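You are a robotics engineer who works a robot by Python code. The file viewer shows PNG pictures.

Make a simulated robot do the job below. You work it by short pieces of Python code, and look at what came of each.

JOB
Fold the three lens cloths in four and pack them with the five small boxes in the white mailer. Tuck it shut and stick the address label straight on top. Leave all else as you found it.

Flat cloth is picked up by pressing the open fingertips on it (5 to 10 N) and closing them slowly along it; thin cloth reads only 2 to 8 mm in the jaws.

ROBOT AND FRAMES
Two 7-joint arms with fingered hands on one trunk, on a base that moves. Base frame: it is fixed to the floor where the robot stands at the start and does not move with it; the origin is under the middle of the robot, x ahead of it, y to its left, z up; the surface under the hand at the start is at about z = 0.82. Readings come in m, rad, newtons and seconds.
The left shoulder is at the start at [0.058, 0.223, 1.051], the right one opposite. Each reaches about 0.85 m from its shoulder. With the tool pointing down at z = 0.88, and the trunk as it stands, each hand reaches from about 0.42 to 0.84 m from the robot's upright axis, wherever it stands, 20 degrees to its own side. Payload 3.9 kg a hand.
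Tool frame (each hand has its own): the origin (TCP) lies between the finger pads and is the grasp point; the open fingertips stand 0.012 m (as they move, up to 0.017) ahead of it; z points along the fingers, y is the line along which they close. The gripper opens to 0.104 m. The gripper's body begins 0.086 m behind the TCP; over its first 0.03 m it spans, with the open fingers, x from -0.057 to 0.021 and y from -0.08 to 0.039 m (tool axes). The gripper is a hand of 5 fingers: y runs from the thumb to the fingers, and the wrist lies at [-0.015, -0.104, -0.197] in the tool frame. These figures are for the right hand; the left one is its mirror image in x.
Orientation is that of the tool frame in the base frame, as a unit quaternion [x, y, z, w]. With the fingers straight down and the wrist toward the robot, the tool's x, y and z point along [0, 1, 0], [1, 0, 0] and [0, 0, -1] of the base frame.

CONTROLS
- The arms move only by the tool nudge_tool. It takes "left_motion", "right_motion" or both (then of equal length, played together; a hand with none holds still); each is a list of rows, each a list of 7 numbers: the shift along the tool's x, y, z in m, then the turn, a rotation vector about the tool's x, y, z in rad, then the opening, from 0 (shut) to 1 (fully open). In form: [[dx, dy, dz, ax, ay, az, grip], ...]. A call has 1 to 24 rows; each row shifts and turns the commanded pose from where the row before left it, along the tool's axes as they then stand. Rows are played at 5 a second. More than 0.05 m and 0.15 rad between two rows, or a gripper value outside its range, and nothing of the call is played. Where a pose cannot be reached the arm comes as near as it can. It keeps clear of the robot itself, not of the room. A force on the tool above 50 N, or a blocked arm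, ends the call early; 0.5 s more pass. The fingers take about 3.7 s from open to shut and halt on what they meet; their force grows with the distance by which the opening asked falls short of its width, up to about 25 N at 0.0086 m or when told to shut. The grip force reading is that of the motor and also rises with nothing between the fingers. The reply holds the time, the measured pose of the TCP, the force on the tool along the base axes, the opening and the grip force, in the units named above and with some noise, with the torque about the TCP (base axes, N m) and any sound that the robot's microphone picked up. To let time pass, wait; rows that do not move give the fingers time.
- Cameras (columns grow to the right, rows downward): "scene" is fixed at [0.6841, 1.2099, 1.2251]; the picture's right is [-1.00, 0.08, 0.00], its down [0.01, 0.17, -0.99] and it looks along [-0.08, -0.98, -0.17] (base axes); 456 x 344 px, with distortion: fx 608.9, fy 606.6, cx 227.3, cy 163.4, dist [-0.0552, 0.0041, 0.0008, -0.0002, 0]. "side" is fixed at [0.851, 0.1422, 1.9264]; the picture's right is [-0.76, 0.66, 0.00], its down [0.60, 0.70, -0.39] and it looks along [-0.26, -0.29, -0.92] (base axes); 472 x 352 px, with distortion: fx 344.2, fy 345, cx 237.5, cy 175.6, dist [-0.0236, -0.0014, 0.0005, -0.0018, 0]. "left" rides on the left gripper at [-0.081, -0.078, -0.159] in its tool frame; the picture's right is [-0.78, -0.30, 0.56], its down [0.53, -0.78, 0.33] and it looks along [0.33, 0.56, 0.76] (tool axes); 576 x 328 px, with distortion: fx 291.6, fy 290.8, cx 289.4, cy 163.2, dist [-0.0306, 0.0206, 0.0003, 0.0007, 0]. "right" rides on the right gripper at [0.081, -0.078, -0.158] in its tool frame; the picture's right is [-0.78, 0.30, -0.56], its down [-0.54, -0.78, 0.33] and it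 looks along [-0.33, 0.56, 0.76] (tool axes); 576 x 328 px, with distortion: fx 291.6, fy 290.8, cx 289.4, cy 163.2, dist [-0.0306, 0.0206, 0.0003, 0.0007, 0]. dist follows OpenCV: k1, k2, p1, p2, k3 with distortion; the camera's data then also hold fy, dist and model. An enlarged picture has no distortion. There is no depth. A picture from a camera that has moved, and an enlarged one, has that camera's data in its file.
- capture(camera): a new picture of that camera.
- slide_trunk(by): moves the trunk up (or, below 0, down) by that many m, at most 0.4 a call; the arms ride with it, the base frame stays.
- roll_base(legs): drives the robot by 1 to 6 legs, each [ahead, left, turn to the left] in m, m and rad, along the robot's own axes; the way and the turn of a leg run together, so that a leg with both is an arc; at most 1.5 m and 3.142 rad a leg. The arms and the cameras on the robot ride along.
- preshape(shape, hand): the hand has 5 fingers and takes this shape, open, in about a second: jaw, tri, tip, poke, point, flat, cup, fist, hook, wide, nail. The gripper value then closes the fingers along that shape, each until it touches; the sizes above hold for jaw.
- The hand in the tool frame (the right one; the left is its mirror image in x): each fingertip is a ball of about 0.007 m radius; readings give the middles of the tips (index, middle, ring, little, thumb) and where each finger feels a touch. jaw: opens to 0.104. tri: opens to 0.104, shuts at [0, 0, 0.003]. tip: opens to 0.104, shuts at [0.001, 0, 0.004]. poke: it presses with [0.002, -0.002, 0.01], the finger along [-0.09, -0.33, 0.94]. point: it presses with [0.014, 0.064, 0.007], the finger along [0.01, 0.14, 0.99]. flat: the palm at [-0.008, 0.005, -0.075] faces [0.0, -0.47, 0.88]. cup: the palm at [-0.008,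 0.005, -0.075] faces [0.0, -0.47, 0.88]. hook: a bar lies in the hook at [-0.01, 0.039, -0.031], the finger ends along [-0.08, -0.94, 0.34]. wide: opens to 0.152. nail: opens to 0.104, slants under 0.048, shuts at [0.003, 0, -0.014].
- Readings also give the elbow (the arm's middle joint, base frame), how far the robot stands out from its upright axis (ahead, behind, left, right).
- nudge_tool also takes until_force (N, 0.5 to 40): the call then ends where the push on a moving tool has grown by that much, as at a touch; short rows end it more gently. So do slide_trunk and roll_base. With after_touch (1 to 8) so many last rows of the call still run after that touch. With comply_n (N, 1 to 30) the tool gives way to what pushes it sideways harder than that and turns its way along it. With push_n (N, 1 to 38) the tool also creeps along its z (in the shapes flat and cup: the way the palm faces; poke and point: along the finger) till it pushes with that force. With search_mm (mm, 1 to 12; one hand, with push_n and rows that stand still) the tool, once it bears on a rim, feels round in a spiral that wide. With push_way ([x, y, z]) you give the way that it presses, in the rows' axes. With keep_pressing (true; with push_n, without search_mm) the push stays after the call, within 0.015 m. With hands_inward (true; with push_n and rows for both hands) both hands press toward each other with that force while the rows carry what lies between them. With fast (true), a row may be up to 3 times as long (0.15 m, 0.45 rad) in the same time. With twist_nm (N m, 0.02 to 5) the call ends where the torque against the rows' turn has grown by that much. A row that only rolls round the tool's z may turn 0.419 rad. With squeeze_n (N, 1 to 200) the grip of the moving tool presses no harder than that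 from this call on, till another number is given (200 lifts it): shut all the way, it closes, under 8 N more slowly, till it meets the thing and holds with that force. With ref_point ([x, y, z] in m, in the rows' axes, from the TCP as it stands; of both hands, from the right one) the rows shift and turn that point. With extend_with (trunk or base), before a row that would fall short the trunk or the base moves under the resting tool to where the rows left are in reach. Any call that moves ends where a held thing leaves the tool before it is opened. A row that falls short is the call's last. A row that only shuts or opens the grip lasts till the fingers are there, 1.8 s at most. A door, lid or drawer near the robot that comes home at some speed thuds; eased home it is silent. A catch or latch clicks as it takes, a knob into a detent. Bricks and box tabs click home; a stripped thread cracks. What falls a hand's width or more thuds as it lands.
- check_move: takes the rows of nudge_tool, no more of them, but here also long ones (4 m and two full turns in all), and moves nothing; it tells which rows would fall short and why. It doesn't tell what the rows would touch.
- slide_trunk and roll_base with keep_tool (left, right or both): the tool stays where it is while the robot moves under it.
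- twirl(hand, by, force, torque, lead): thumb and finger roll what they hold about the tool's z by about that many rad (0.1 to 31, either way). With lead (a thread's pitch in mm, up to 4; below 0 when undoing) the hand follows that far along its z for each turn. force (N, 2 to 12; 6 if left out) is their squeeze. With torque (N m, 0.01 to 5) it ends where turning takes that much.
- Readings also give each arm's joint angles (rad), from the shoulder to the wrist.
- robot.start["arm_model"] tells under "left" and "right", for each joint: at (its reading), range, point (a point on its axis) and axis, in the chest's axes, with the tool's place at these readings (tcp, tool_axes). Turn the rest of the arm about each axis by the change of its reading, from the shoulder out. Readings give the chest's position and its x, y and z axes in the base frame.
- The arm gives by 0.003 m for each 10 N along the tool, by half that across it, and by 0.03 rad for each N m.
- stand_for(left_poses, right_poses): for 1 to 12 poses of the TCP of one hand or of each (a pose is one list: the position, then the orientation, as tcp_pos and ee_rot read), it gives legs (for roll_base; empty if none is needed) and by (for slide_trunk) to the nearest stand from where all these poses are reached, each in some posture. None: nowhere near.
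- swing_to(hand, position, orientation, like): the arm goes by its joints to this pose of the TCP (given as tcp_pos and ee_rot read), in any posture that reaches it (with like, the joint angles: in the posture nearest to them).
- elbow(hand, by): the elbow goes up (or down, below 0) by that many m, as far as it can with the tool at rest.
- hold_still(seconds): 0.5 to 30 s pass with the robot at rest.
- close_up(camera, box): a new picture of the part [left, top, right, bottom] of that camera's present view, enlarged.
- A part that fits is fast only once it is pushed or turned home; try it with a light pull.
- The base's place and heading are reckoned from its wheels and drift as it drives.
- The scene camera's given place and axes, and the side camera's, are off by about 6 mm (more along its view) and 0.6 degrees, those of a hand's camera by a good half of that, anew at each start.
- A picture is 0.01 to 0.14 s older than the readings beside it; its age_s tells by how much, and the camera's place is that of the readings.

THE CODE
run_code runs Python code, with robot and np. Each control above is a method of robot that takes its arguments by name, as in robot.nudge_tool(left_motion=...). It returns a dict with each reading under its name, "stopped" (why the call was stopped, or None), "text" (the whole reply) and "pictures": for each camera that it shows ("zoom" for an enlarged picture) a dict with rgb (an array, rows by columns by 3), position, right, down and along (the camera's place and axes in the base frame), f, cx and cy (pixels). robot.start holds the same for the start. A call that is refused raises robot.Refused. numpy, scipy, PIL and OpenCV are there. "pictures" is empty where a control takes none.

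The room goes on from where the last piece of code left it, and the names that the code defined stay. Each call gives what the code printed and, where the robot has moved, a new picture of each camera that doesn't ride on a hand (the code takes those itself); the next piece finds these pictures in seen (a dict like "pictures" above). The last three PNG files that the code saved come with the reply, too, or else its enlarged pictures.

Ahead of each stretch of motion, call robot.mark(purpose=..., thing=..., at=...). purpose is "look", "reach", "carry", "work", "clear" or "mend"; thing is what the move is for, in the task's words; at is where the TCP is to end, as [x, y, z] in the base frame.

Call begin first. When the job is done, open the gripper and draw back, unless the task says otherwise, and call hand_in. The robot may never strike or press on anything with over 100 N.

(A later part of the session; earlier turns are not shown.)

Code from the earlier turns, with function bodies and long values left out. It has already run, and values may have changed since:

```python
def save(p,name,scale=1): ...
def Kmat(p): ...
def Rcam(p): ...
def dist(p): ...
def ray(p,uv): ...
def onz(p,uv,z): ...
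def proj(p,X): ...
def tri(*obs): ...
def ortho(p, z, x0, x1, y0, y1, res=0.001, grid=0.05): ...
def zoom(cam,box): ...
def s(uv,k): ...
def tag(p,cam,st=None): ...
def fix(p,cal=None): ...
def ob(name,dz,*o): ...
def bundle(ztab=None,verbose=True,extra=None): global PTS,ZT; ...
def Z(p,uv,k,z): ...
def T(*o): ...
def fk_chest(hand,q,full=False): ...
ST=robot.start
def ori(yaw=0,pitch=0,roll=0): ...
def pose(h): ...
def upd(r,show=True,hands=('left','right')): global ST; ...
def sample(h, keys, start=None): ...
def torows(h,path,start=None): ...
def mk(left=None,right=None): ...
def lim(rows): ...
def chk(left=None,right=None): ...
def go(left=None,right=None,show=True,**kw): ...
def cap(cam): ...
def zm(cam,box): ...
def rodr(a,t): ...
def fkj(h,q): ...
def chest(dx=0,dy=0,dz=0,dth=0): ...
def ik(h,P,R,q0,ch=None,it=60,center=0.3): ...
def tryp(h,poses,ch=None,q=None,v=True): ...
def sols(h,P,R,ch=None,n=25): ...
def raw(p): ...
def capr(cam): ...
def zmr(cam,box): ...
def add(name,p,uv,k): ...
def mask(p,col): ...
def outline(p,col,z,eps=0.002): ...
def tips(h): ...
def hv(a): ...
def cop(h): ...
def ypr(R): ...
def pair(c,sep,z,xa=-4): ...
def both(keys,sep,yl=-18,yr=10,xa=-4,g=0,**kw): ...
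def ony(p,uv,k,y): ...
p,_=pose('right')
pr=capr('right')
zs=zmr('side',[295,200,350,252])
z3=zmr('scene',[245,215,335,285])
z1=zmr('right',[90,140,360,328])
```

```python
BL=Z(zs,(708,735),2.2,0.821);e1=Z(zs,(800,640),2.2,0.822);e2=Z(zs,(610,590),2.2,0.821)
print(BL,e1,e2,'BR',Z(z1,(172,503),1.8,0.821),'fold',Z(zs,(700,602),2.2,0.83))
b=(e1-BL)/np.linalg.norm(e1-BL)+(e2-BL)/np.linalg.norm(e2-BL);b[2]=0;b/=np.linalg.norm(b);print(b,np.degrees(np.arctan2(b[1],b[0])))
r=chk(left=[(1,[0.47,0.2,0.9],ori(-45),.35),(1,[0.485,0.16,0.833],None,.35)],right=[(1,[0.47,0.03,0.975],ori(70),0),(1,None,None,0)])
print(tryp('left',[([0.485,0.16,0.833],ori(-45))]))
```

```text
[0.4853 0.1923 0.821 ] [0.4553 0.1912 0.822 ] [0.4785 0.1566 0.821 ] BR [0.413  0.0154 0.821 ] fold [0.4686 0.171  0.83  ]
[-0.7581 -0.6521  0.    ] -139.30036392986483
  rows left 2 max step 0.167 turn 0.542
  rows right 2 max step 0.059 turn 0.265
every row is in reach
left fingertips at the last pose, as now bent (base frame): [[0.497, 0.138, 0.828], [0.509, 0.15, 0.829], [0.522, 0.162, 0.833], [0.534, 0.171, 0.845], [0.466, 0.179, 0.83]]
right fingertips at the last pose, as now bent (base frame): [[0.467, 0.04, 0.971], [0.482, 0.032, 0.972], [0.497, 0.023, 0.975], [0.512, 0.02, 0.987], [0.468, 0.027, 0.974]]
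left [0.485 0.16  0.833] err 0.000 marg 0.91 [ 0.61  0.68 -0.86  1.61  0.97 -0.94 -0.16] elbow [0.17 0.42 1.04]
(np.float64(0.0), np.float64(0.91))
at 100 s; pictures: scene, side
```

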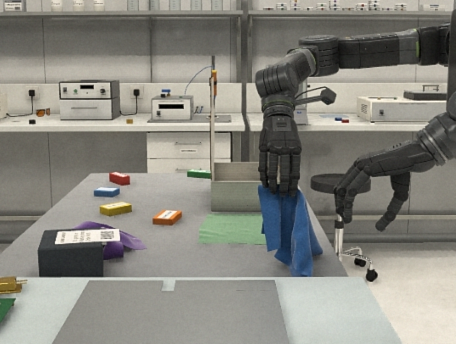

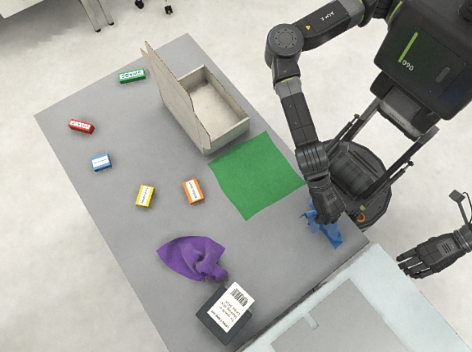

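```python
robot.mark(purpose='mend',thing='blue lens cloth, take a corner to spread it again',at=[0.468,0.165,0.833])
go(left=[(5,[0.44,0.25,0.93],ori(-35,6),.3),(4,[0.462,0.195,0.885],ori(-45,1),.3)],right=[(7,[0.475,0.02,0.975],ori(65),0),(2,None,None,0)])
pl=capr('left');save(pl,'a.png',1.7)
save(ortho(fix(pl),0.8215,0.38,0.56,0.04,0.24,res=0.00025,grid=0.02),'b.png')
z3=zmr('scene',[210,170,350,290]);save(z3,'c.png',2)
print(ST['left_joint angles'])
```

```text
t 103.0 stopped: None
  > left joints allow a turn about the tool's z of: [2.967, -2.269]
  > right joints allow a turn about the tool's z of: [3.142, -2.094]
   left [0.4624 0.195  0.8845] F [-0.1, 0.2, -0.2] w 0.0314 gf 0.1
   right [0.4755 0.0197 0.9747] F [0.4, -0.1, -0.1] w 0.0029 gf 14.2
[0.553, 0.81, -0.726, 1.798, 1.033, -1.033, -0.148]
at 103 s; pictures: scene, side, a.png, b.png, c.png
```

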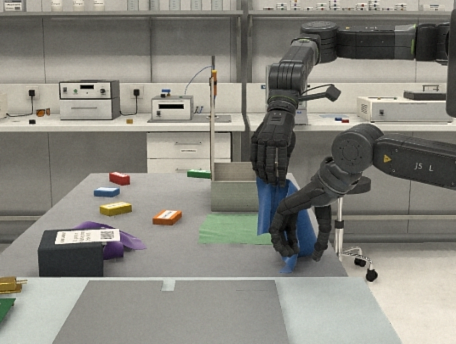

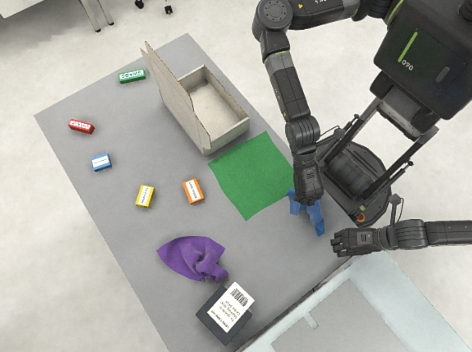

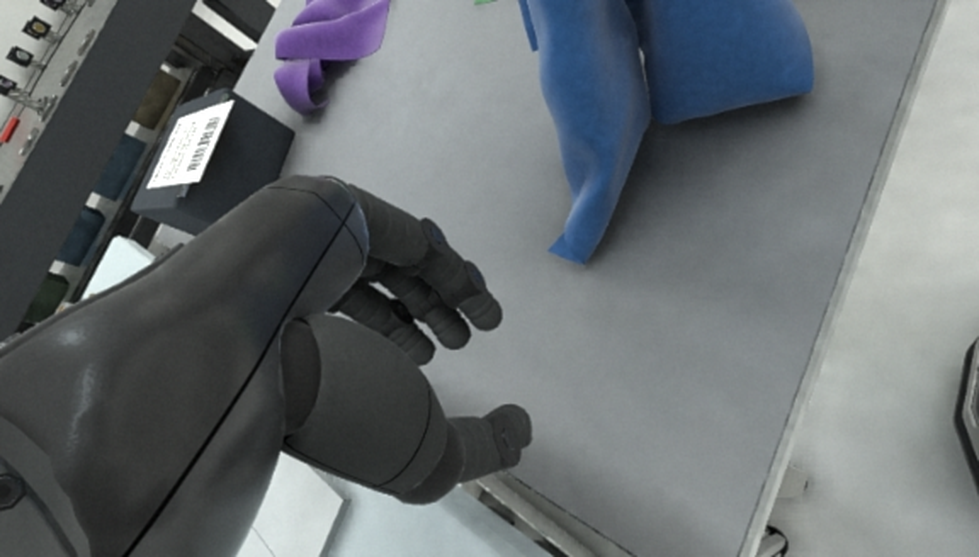

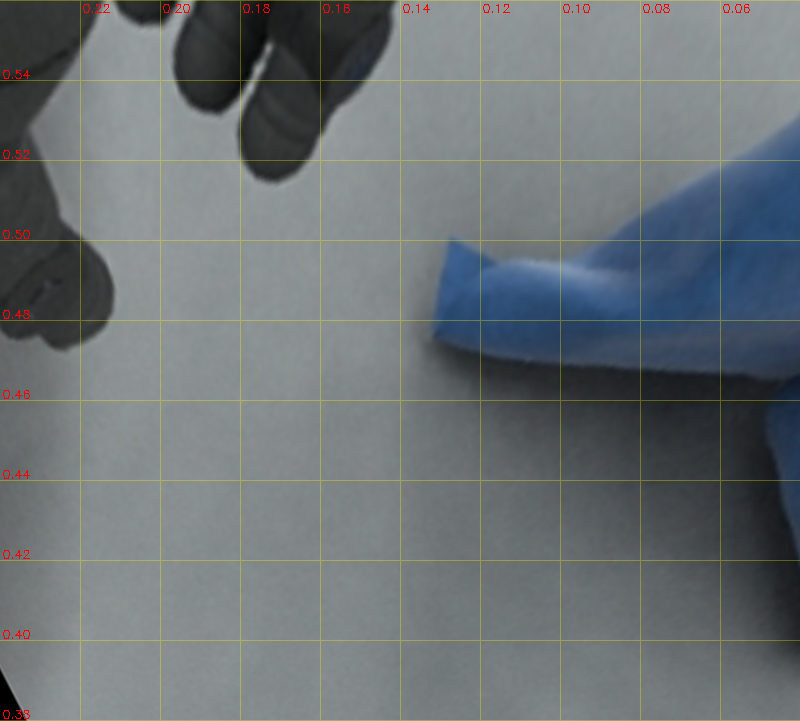

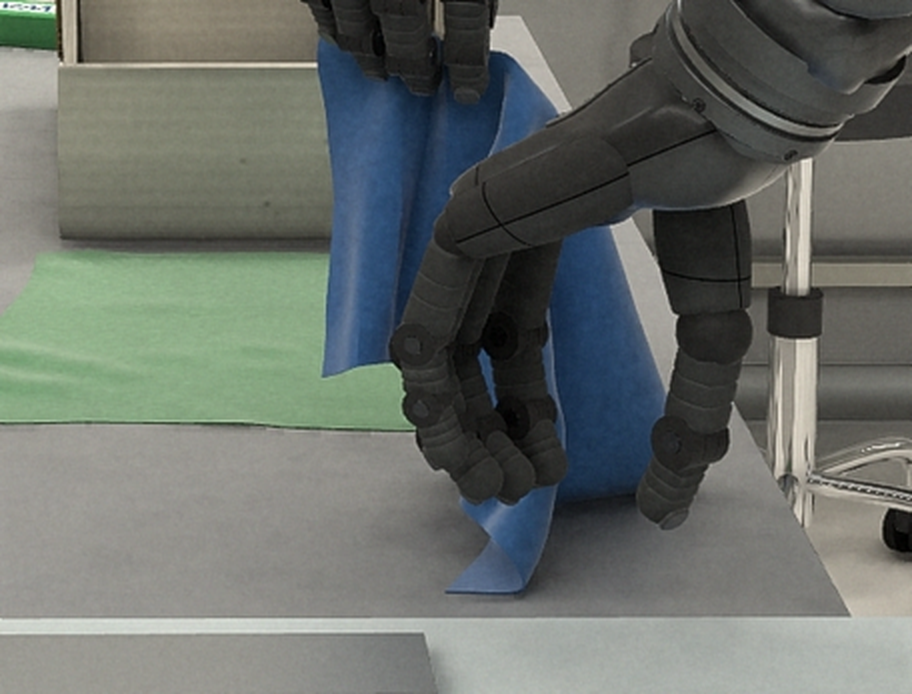

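```python
go(left=[(4,[0.484,0.13,0.855],ori(-22,1),.3),(3,[0.485,0.121,0.8328],None,.3)],show=False)
go(left=[(7,None,None,0),(3,None,None,0)],squeeze_n=14)
pl=capr('left');save(pl,'a.png',1.7)
z1=zmr('left',[230,150,370,290]);save(z1,'b.png',1.6)
z3=zmr('scene',[210,170,350,290]);save(z3,'c.png',2)
```

```text
t 108.1 stopped: None
  > left joints allow a turn about the tool's z of: [3.142, -1.396]
   left [0.4845 0.1205 0.8336] F [-0.1, 0.1, 1.4] w 0.0052 gf 14.0
at 108 s; pictures: scene, side, a.png, b.png, c.png
```

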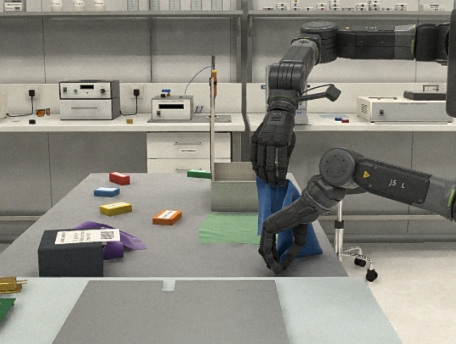

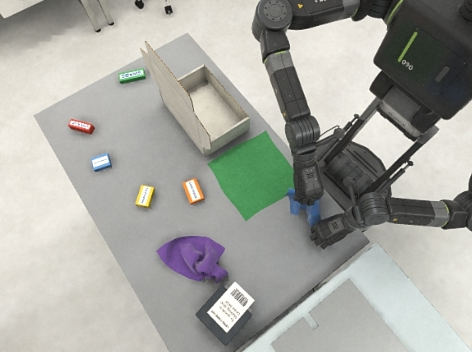

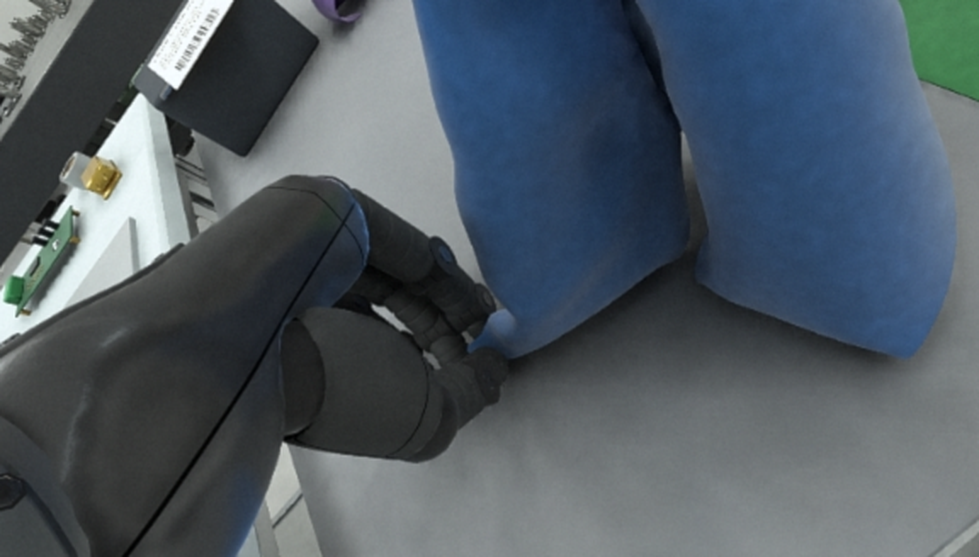

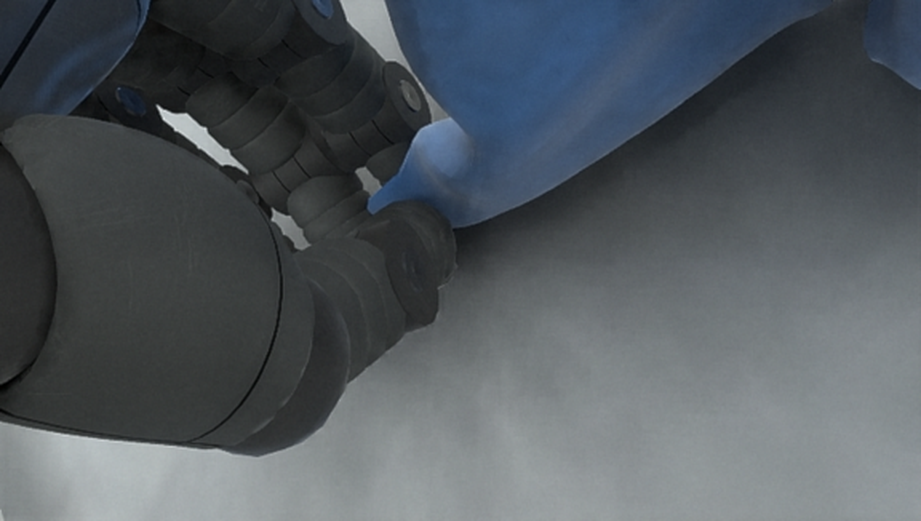

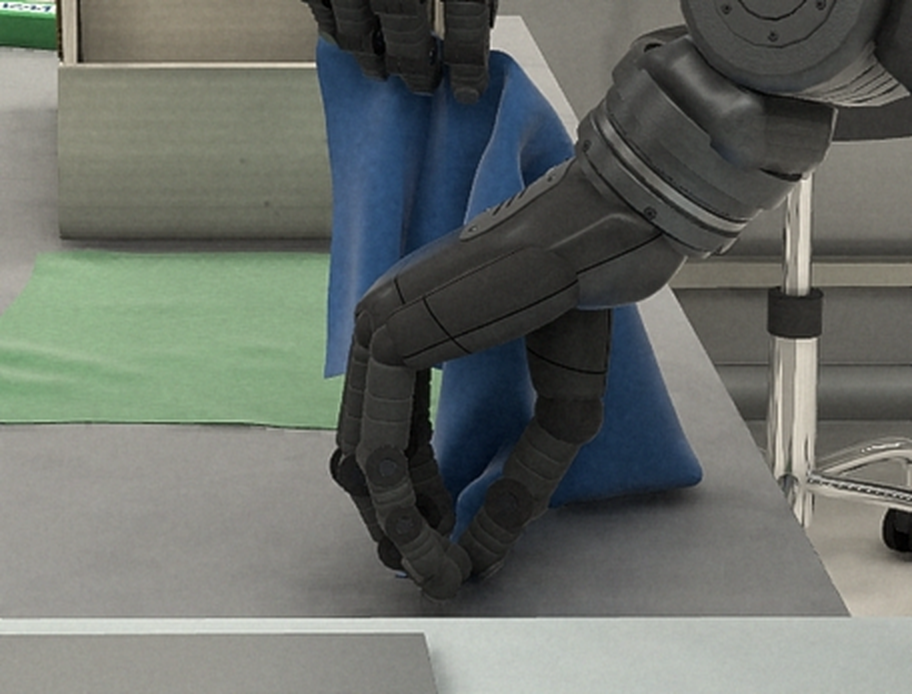

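```python
robot.mark(purpose='mend',thing='blue lens cloth, spread it to free the next corner',at=[0.45,0.2,1.05])
go(left=[(4,[0.478,0.16,0.91],ori(-24,5),0),(6,[0.45,0.2,1.05],ori(-25,15),0)],right=[(4,[0.465,0.017,1.0],ori(52,5),0),(6,[0.44,0.015,1.05],ori(25,15),0)])
pr=capr('right');pl=capr('left');save(np.vstack([pr['rgb'],pl['rgb']]),'a.png',1.7)
zs=zmr('side',[270,170,370,280]);save(zs,'b.png',2)
z3=zmr('scene',[210,130,390,290]);save(z3,'c.png',2.2)
```

```text
t 111.2 stopped: None
  > left joints allow a turn about the tool's z of: [3.665, -1.047]
  > right joints allow a turn about the tool's z of: [1.745, -0.873]
   left [0.4481 0.2005 1.0502] F [-0.2, -0.1, -0.3] w 0.0036 gf 14.5
   right [0.4393 0.0158 1.0495] F [-0.2, -0.1, 0.1] w 0.0029 gf 13.9
at 112 s; pictures: scene, side, a.png, b.png, c.png
```

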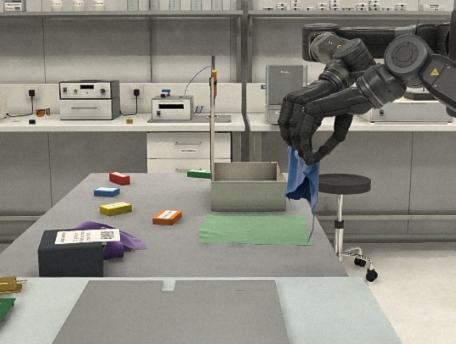

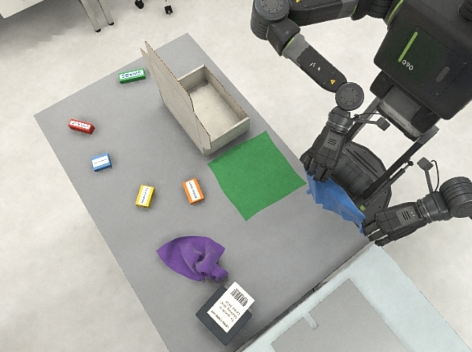

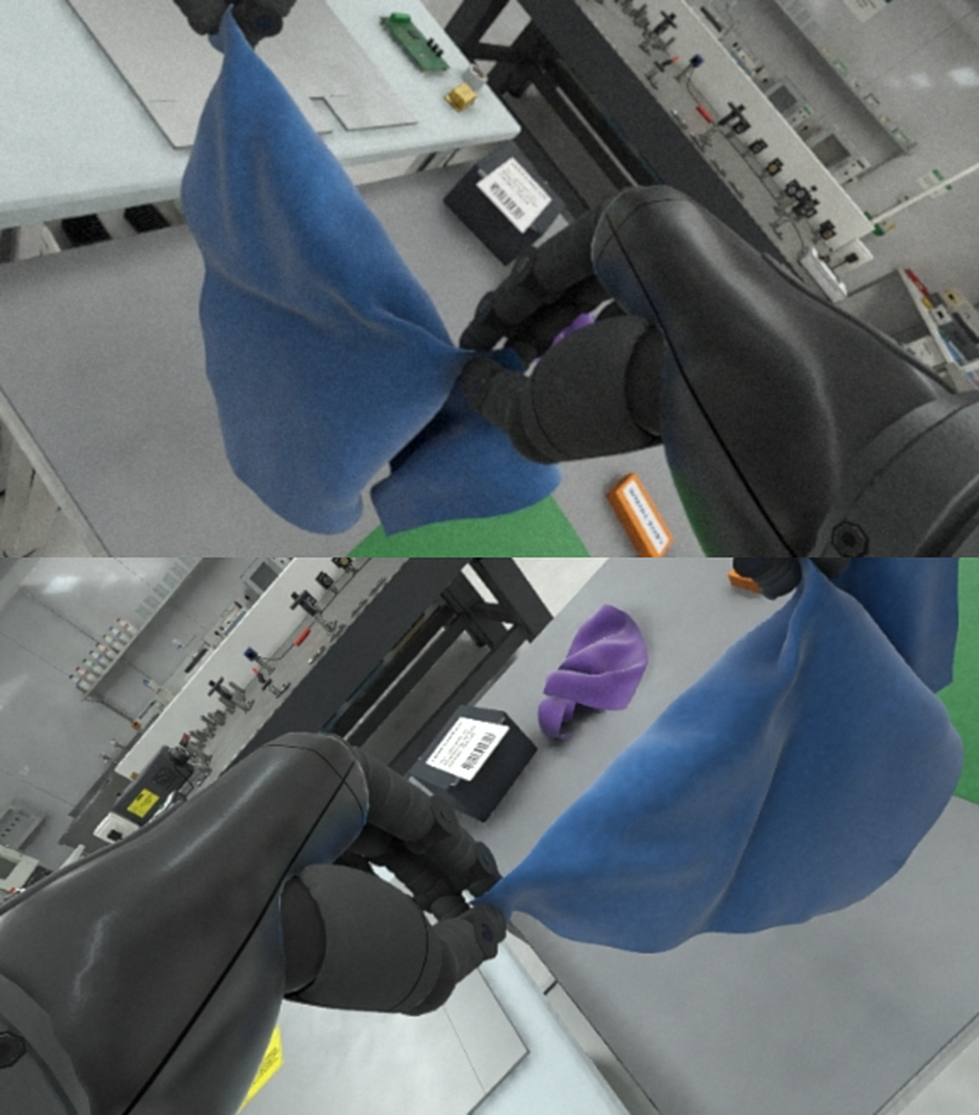

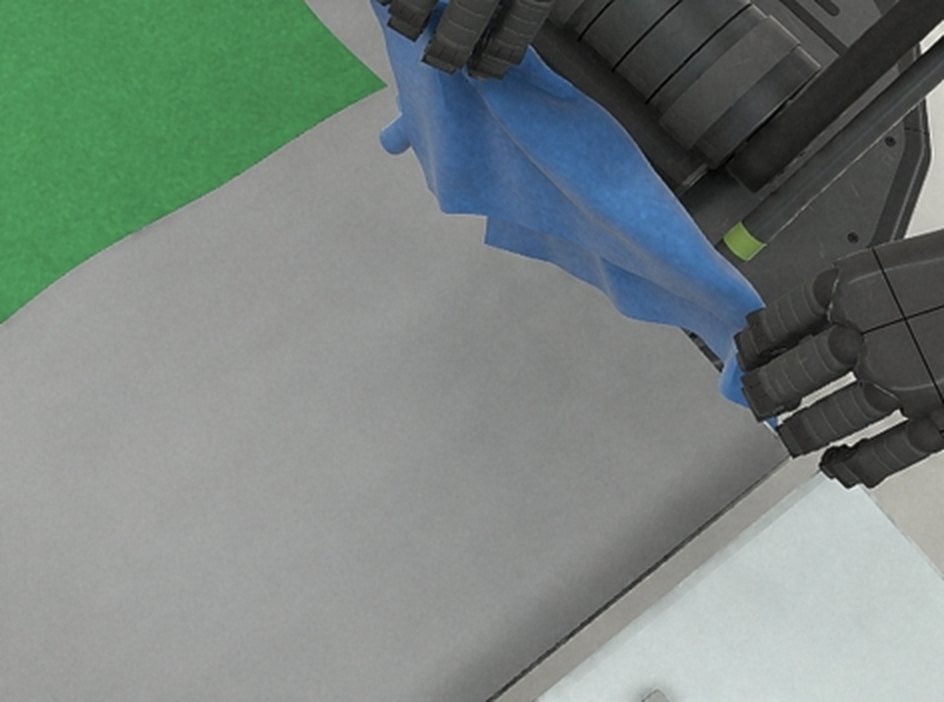

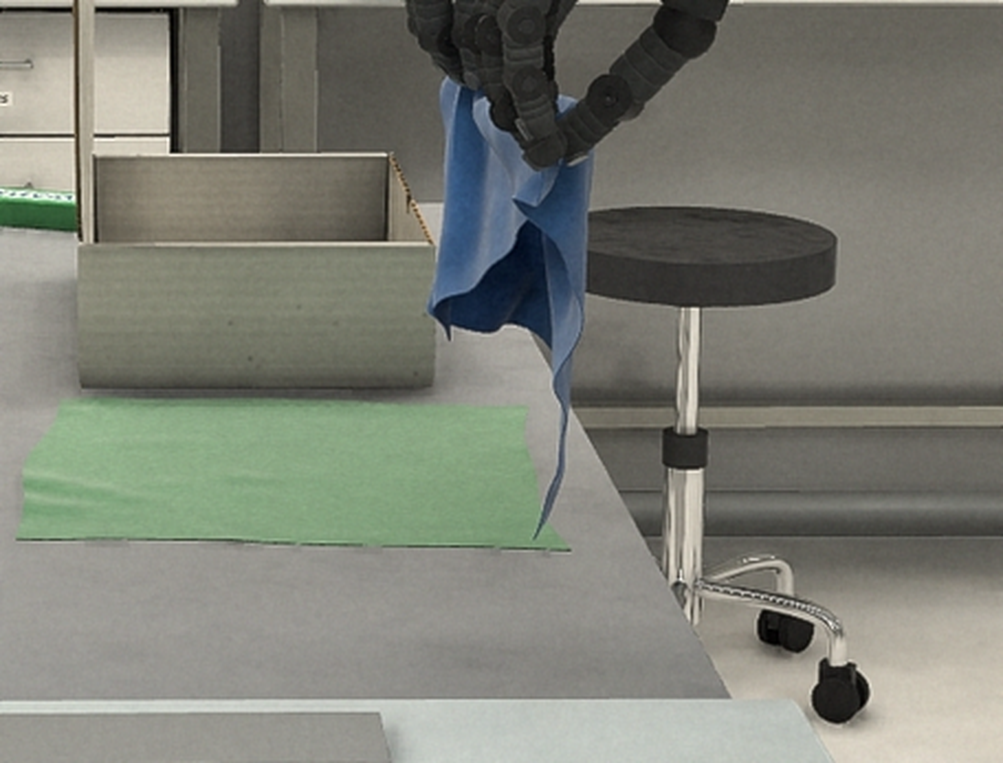

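```python
robot.mark(purpose='mend',thing='blue lens cloth, lay the next corner bare',at=[0.62,0.012,0.86])
go(left=[(3,[0.475,0.198,1.02],ori(-25,15),0),(8,[0.632,0.19,0.86],ori(-22,15),0)],right=[(3,[0.467,0.013,1.02],ori(22,15),0),(8,[0.625,0.0,0.865],ori(18,15),0)],show=False)
go(right=[(3,[0.625,-0.002,0.875],None,.3),(6,[0.48,0.02,0.93],ori(18,5),.3)])
pr=capr('right');save(pr,'a.png',1.7)
save(ortho(fix(pr),0.8215,0.38,0.66,-0.04,0.24,res=0.00035,grid=0.02),'b.png')
zs=zmr('side',[250,175,360,285]);save(zs,'c.png',2)
```

```text
t 116.7 stopped: None
  > right joints allow a turn about the tool's z of: [2.269, -0.698]
   right [0.4803 0.0197 0.9299] F [0.0, -0.2, 0.2] w 0.0318 gf 0.0
at 117 s; pictures: scene, side, a.png, b.png, c.png
```

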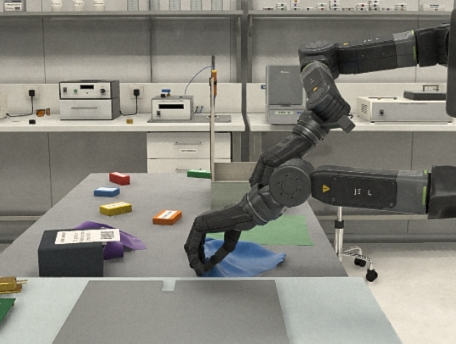

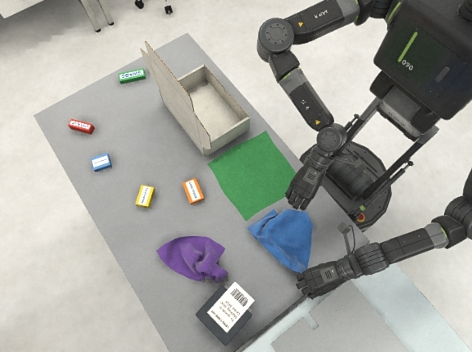

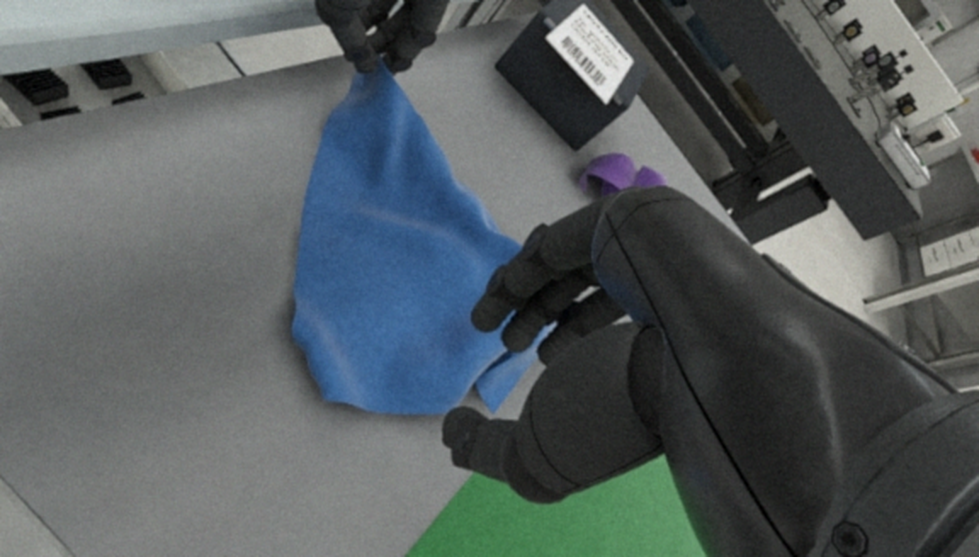

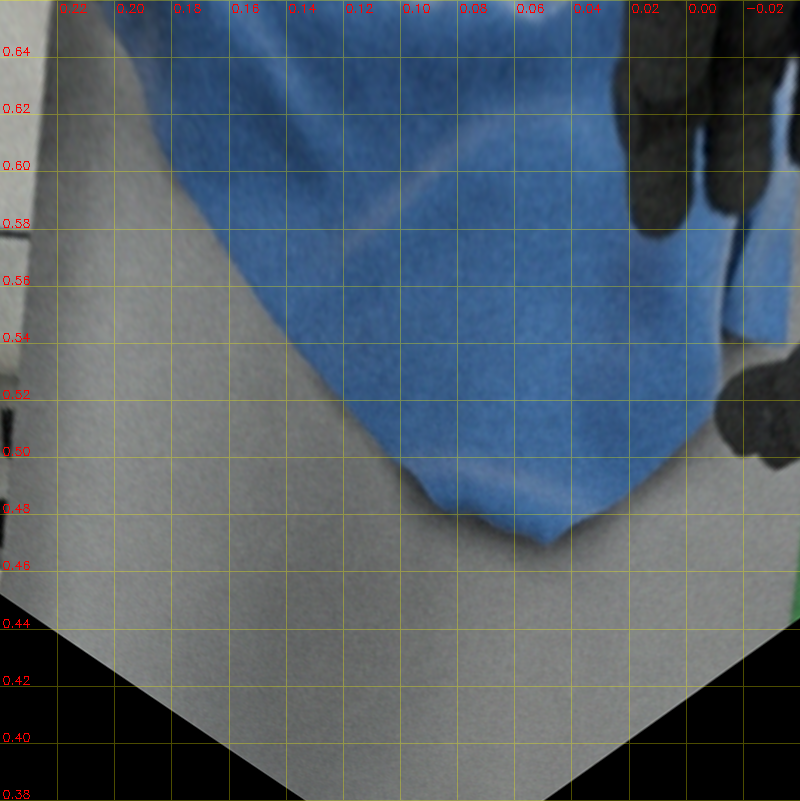

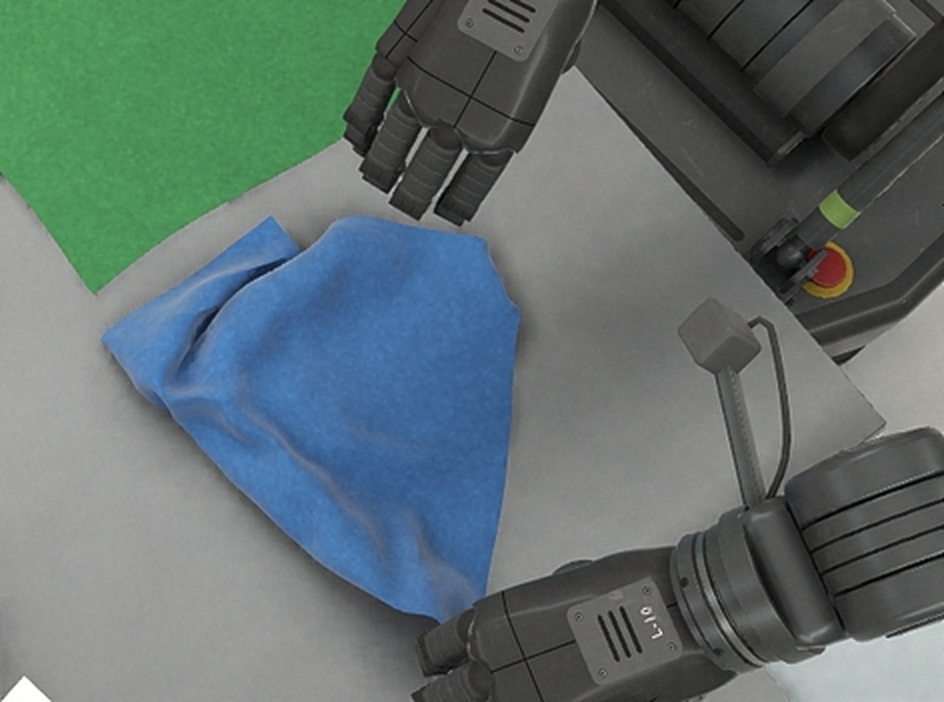

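```python
robot.mark(purpose='mend',thing='blue lens cloth, take the second corner',at=[0.482,0.07,0.833])
go(right=[(4,[0.481,0.063,0.868],ori(3,1.5),.3),(3,[0.481,0.07,0.8335],None,.3)],show=False)
go(right=[(2,None,None,.3),(7,None,ori(3,3),0),(2,None,None,0)],push_n=5,squeeze_n=14)
z1=zmr('right',[206,150,346,290]);save(z1,'a.png',1.6)
```

```text
t 121.1 stopped: None
  > right joints allow a turn about the tool's z of: [1.222, -1.047]
   right [0.4819 0.0706 0.8306] F [0.0, -1.3, 6.5] w 0.0085 gf 14.2
   off target right [ 0.0011  0.0002 -0.0023] 0.007
at 121 s; pictures: scene, side, a.png
```

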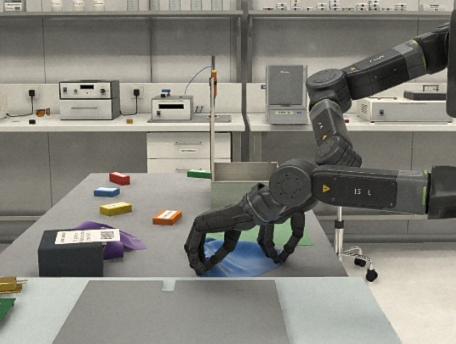

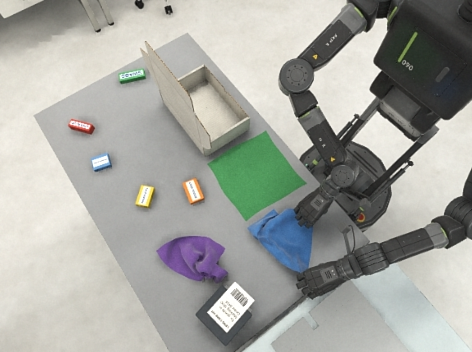

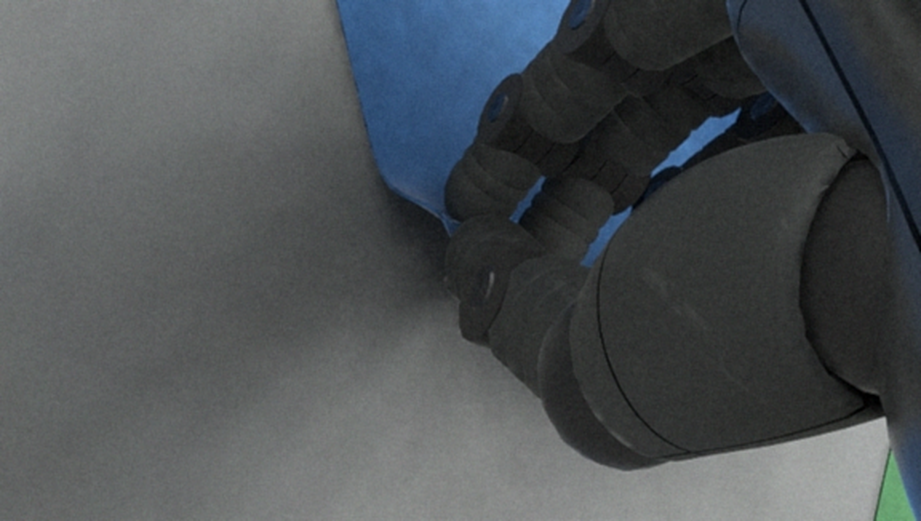

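```python
go(right=[(4,[0.487,0.062,0.875],ori(5,6),0)])
z1=zmr('right',[180,130,380,328]);save(z1,'a.png',1.6)
```

```text
t 122.3 stopped: None
  > right joints allow a turn about the tool's z of: [1.571, -1.047]
   right [0.4859 0.0618 0.8721] F [0.2, -0.1, 0.2] w 0.008 gf 14.3
   off target right [-0.0011 -0.0002 -0.0029] 0.006
at 122 s; pictures: scene, side, a.png
```

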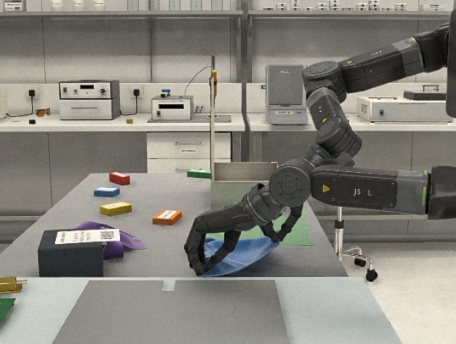

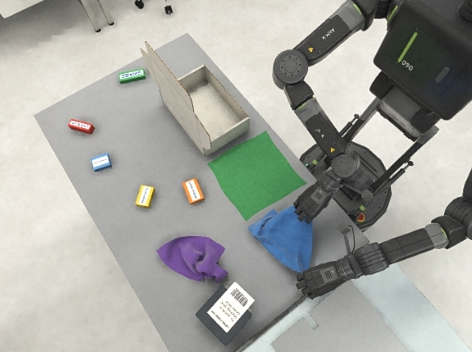

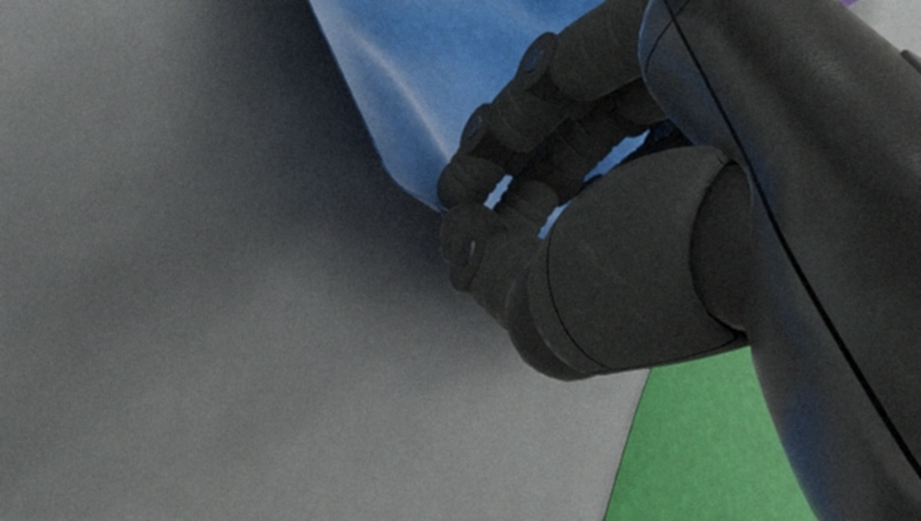

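```python
robot.mark(purpose='mend',thing='blue lens cloth, lift it to hang open',at=[0.56,0.0,1.07])
go(left=[(5,[0.605,0.192,0.96],ori(-21,14),0),(5,[0.572,0.194,1.07],ori(-20,16),0)],right=[(5,[0.52,0.022,0.965],ori(10,12),0),(5,[0.562,-0.002,1.07],ori(13,16),0)])
pr=capr('right');pl=capr('left');save(np.vstack([pr['rgb'],pl['rgb']]),'a.png',1.7)
zs=zmr('side',[250,170,360,290]);save(zs,'b.png',2)
z3=zmr('scene',[130,110,350,290]);save(z3,'c.png',2.2)
```

```text
t 124.8 stopped: None
  > left joints allow a turn about the tool's z of: [3.142, -1.222]
  > right joints allow a turn about the tool's z of: [2.618, -0.698]
   left [0.572  0.1941 1.0703] F [-0.2, -0.1, -0.1] w 0.0035 gf 13.7
   right [ 0.5626 -0.0036  1.0695] F [-0.7, 0.3, 0.2] w 0.0078 gf 13.8
at 126 s; pictures: scene, side, a.png, b.png, c.png
```

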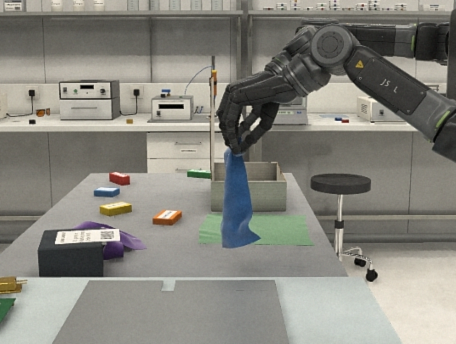

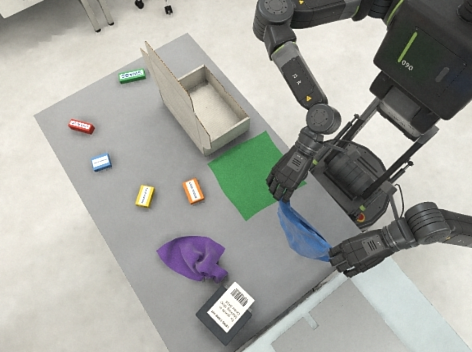

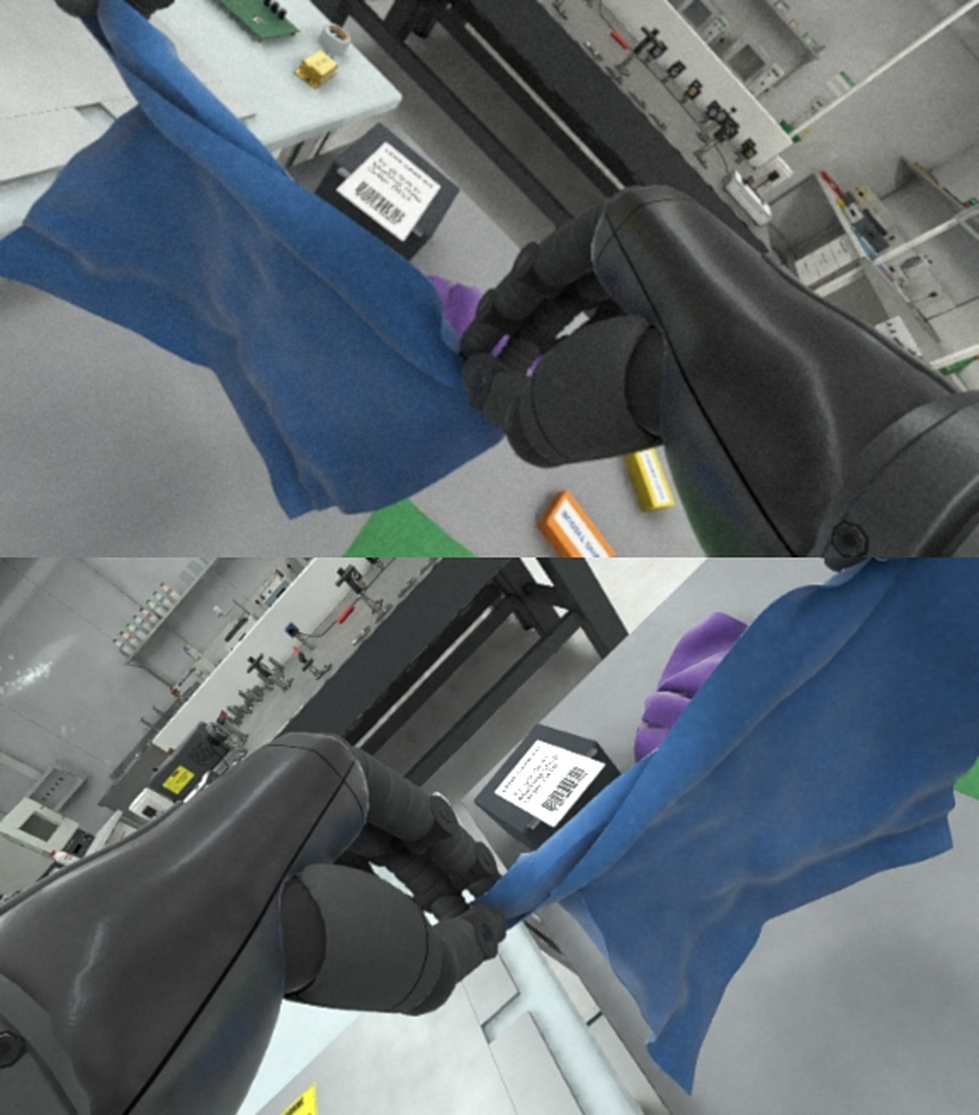

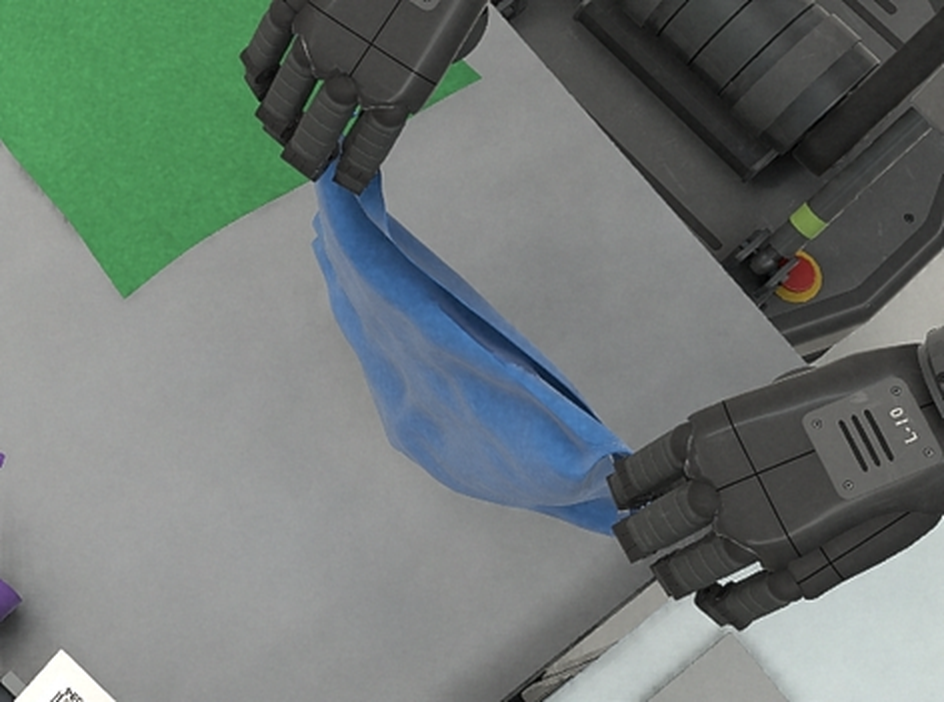

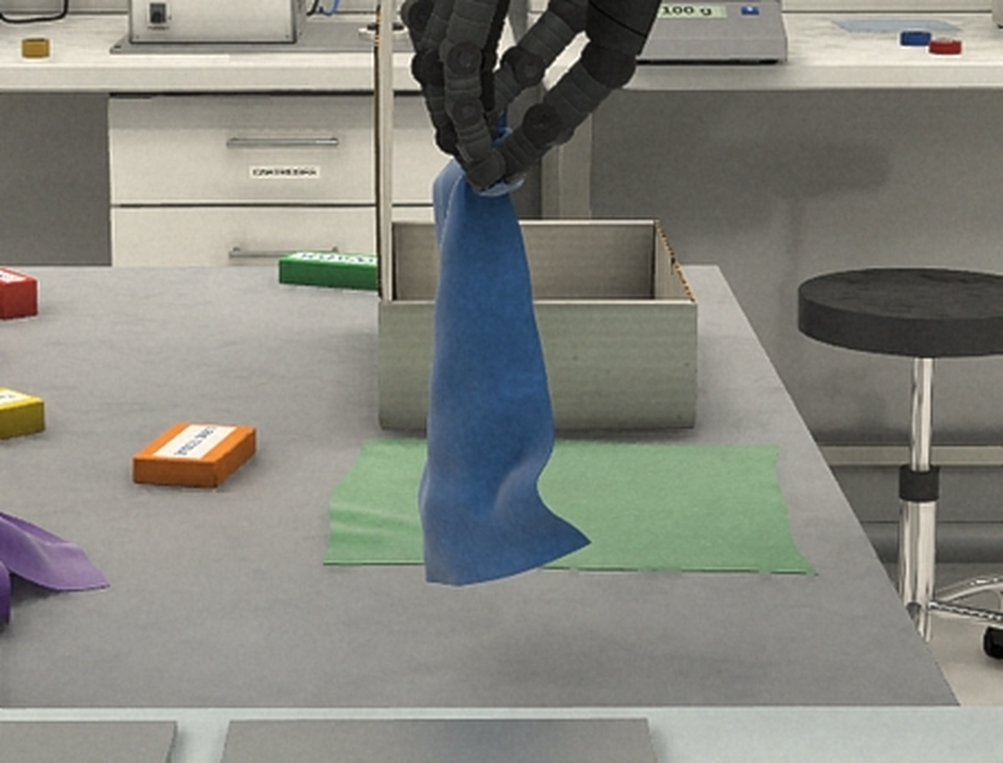

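```python
z1=zmr('right',[0,0,220,170]);save(z1,'a.png',1.8)
z2=zmr('left',[250,60,480,328]);save(z2,'b.png',1.8)
z4=zmr('side',[270,195,345,275]);save(z4,'c.png',2.2)
print('L bot',T((pl,(692,538),1.7),(z3,(591,541),2.2)),'R bot',T((pr,(290,519),1.7),(pl,(952,290),1.7)))
```

```text
L bot (array([0.5408, 0.2029, 0.9109]), [0.0004, 0.0004]) R bot (array([ 0.559 , -0.0078,  0.8535]), [0.0008, 0.0008])
at 126 s; pictures: a.png, b.png, c.png
```

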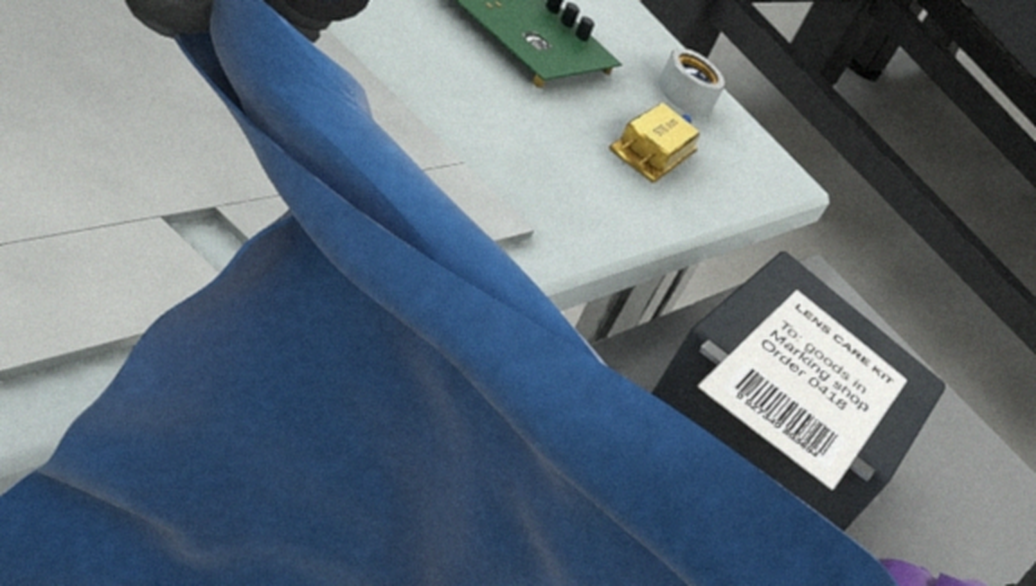

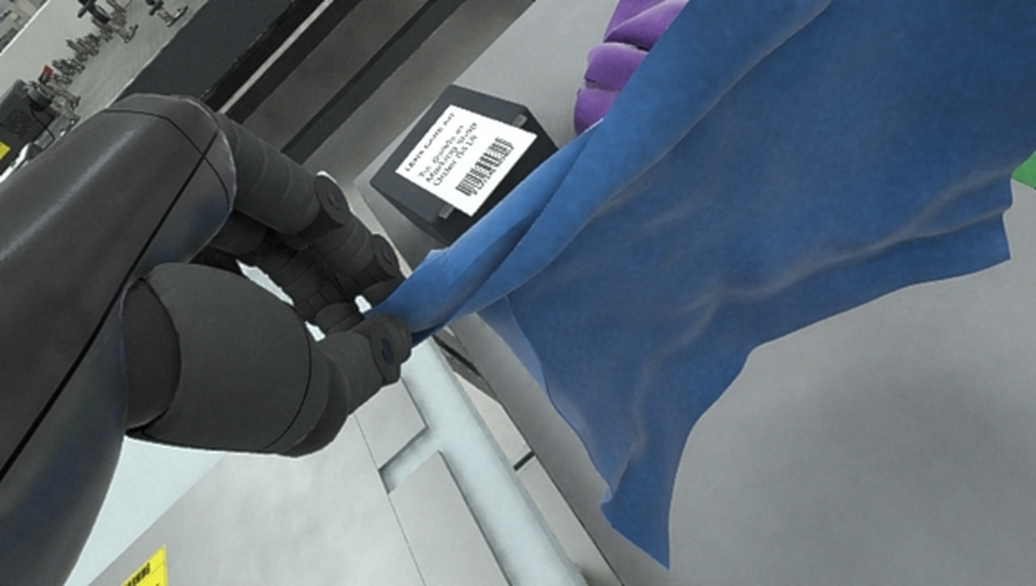

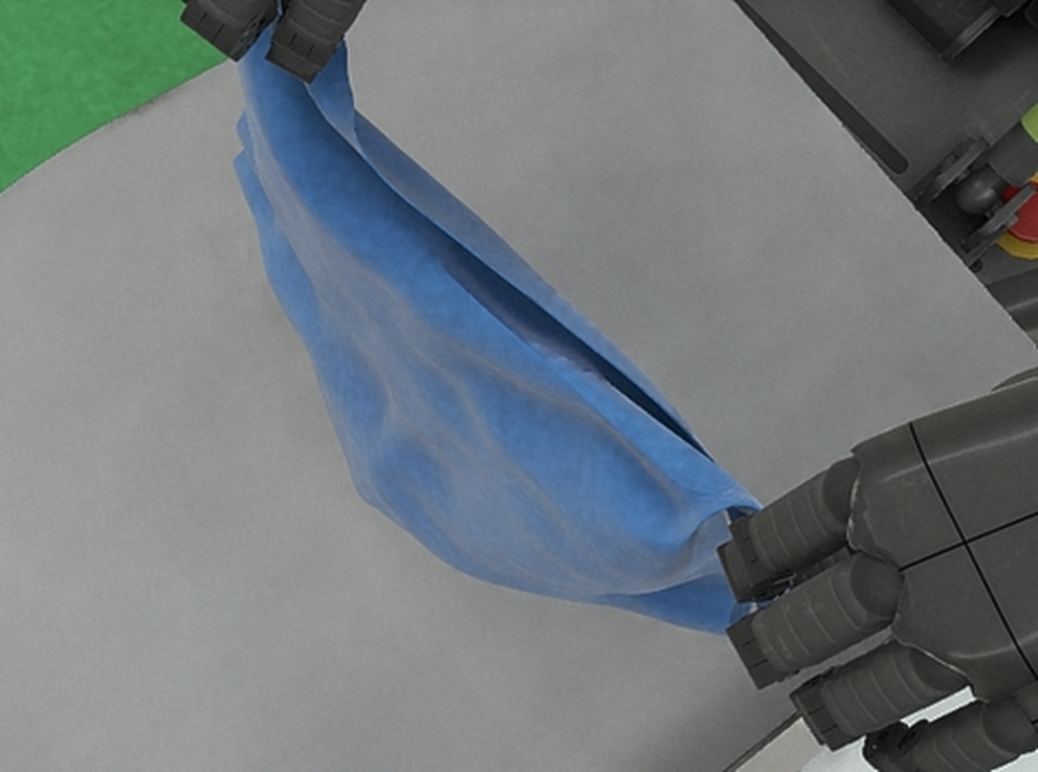

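```python
robot.mark(purpose='mend',thing='blue lens cloth, spread it flat',at=[0.40,0.005,0.84])
go(left=[(4,[0.685,0.186,1.02],ori(-20,16),0),(6,[0.56,0.194,0.92],ori(-20,8),0),(7,[0.415,0.204,0.842],ori(-20,5),0)],
   right=[(4,[0.672,-0.016,1.055],ori(13,16),0),(6,[0.547,-0.008,0.94],ori(13,10),0),(7,[0.402,0.002,0.842],ori(13,15),0)],show=False)
go(left=[(3,[0.413,0.204,0.85],None,.3),(3,[0.40,0.204,0.89],None,.4)],right=[(3,[0.40,0.002,0.85],None,.3),(3,[0.39,0.002,0.89],ori(13,8),.4)])
pr=capr('right');pl=capr('left');save(np.vstack([pr['rgb'],pl['rgb']]),'a.png',1.7)
zs=zmr('side',[245,180,365,295]);save(ortho(fix(zs),0.823,0.37,0.68,-0.07,0.26,res=0.00035,grid=0.02),'b.png')
z3=zmr('scene',[185,210,335,290]);save(z3,'c.png',2)
```

```text
t 132.3 stopped: None
  > left joints allow a turn about the tool's z of: [3.84, -1.745]
  > right joints allow a turn about the tool's z of: [1.571, -1.396]
   left [0.4006 0.2046 0.8899] F [0.1, 0.0, 0.0] w 0.0398 gf 0.1
   right [0.3898 0.002  0.8895] F [0.2, -0.3, -0.2] w 0.0405 gf 0.1
at 132 s; pictures: scene, side, a.png, b.png, c.png
```

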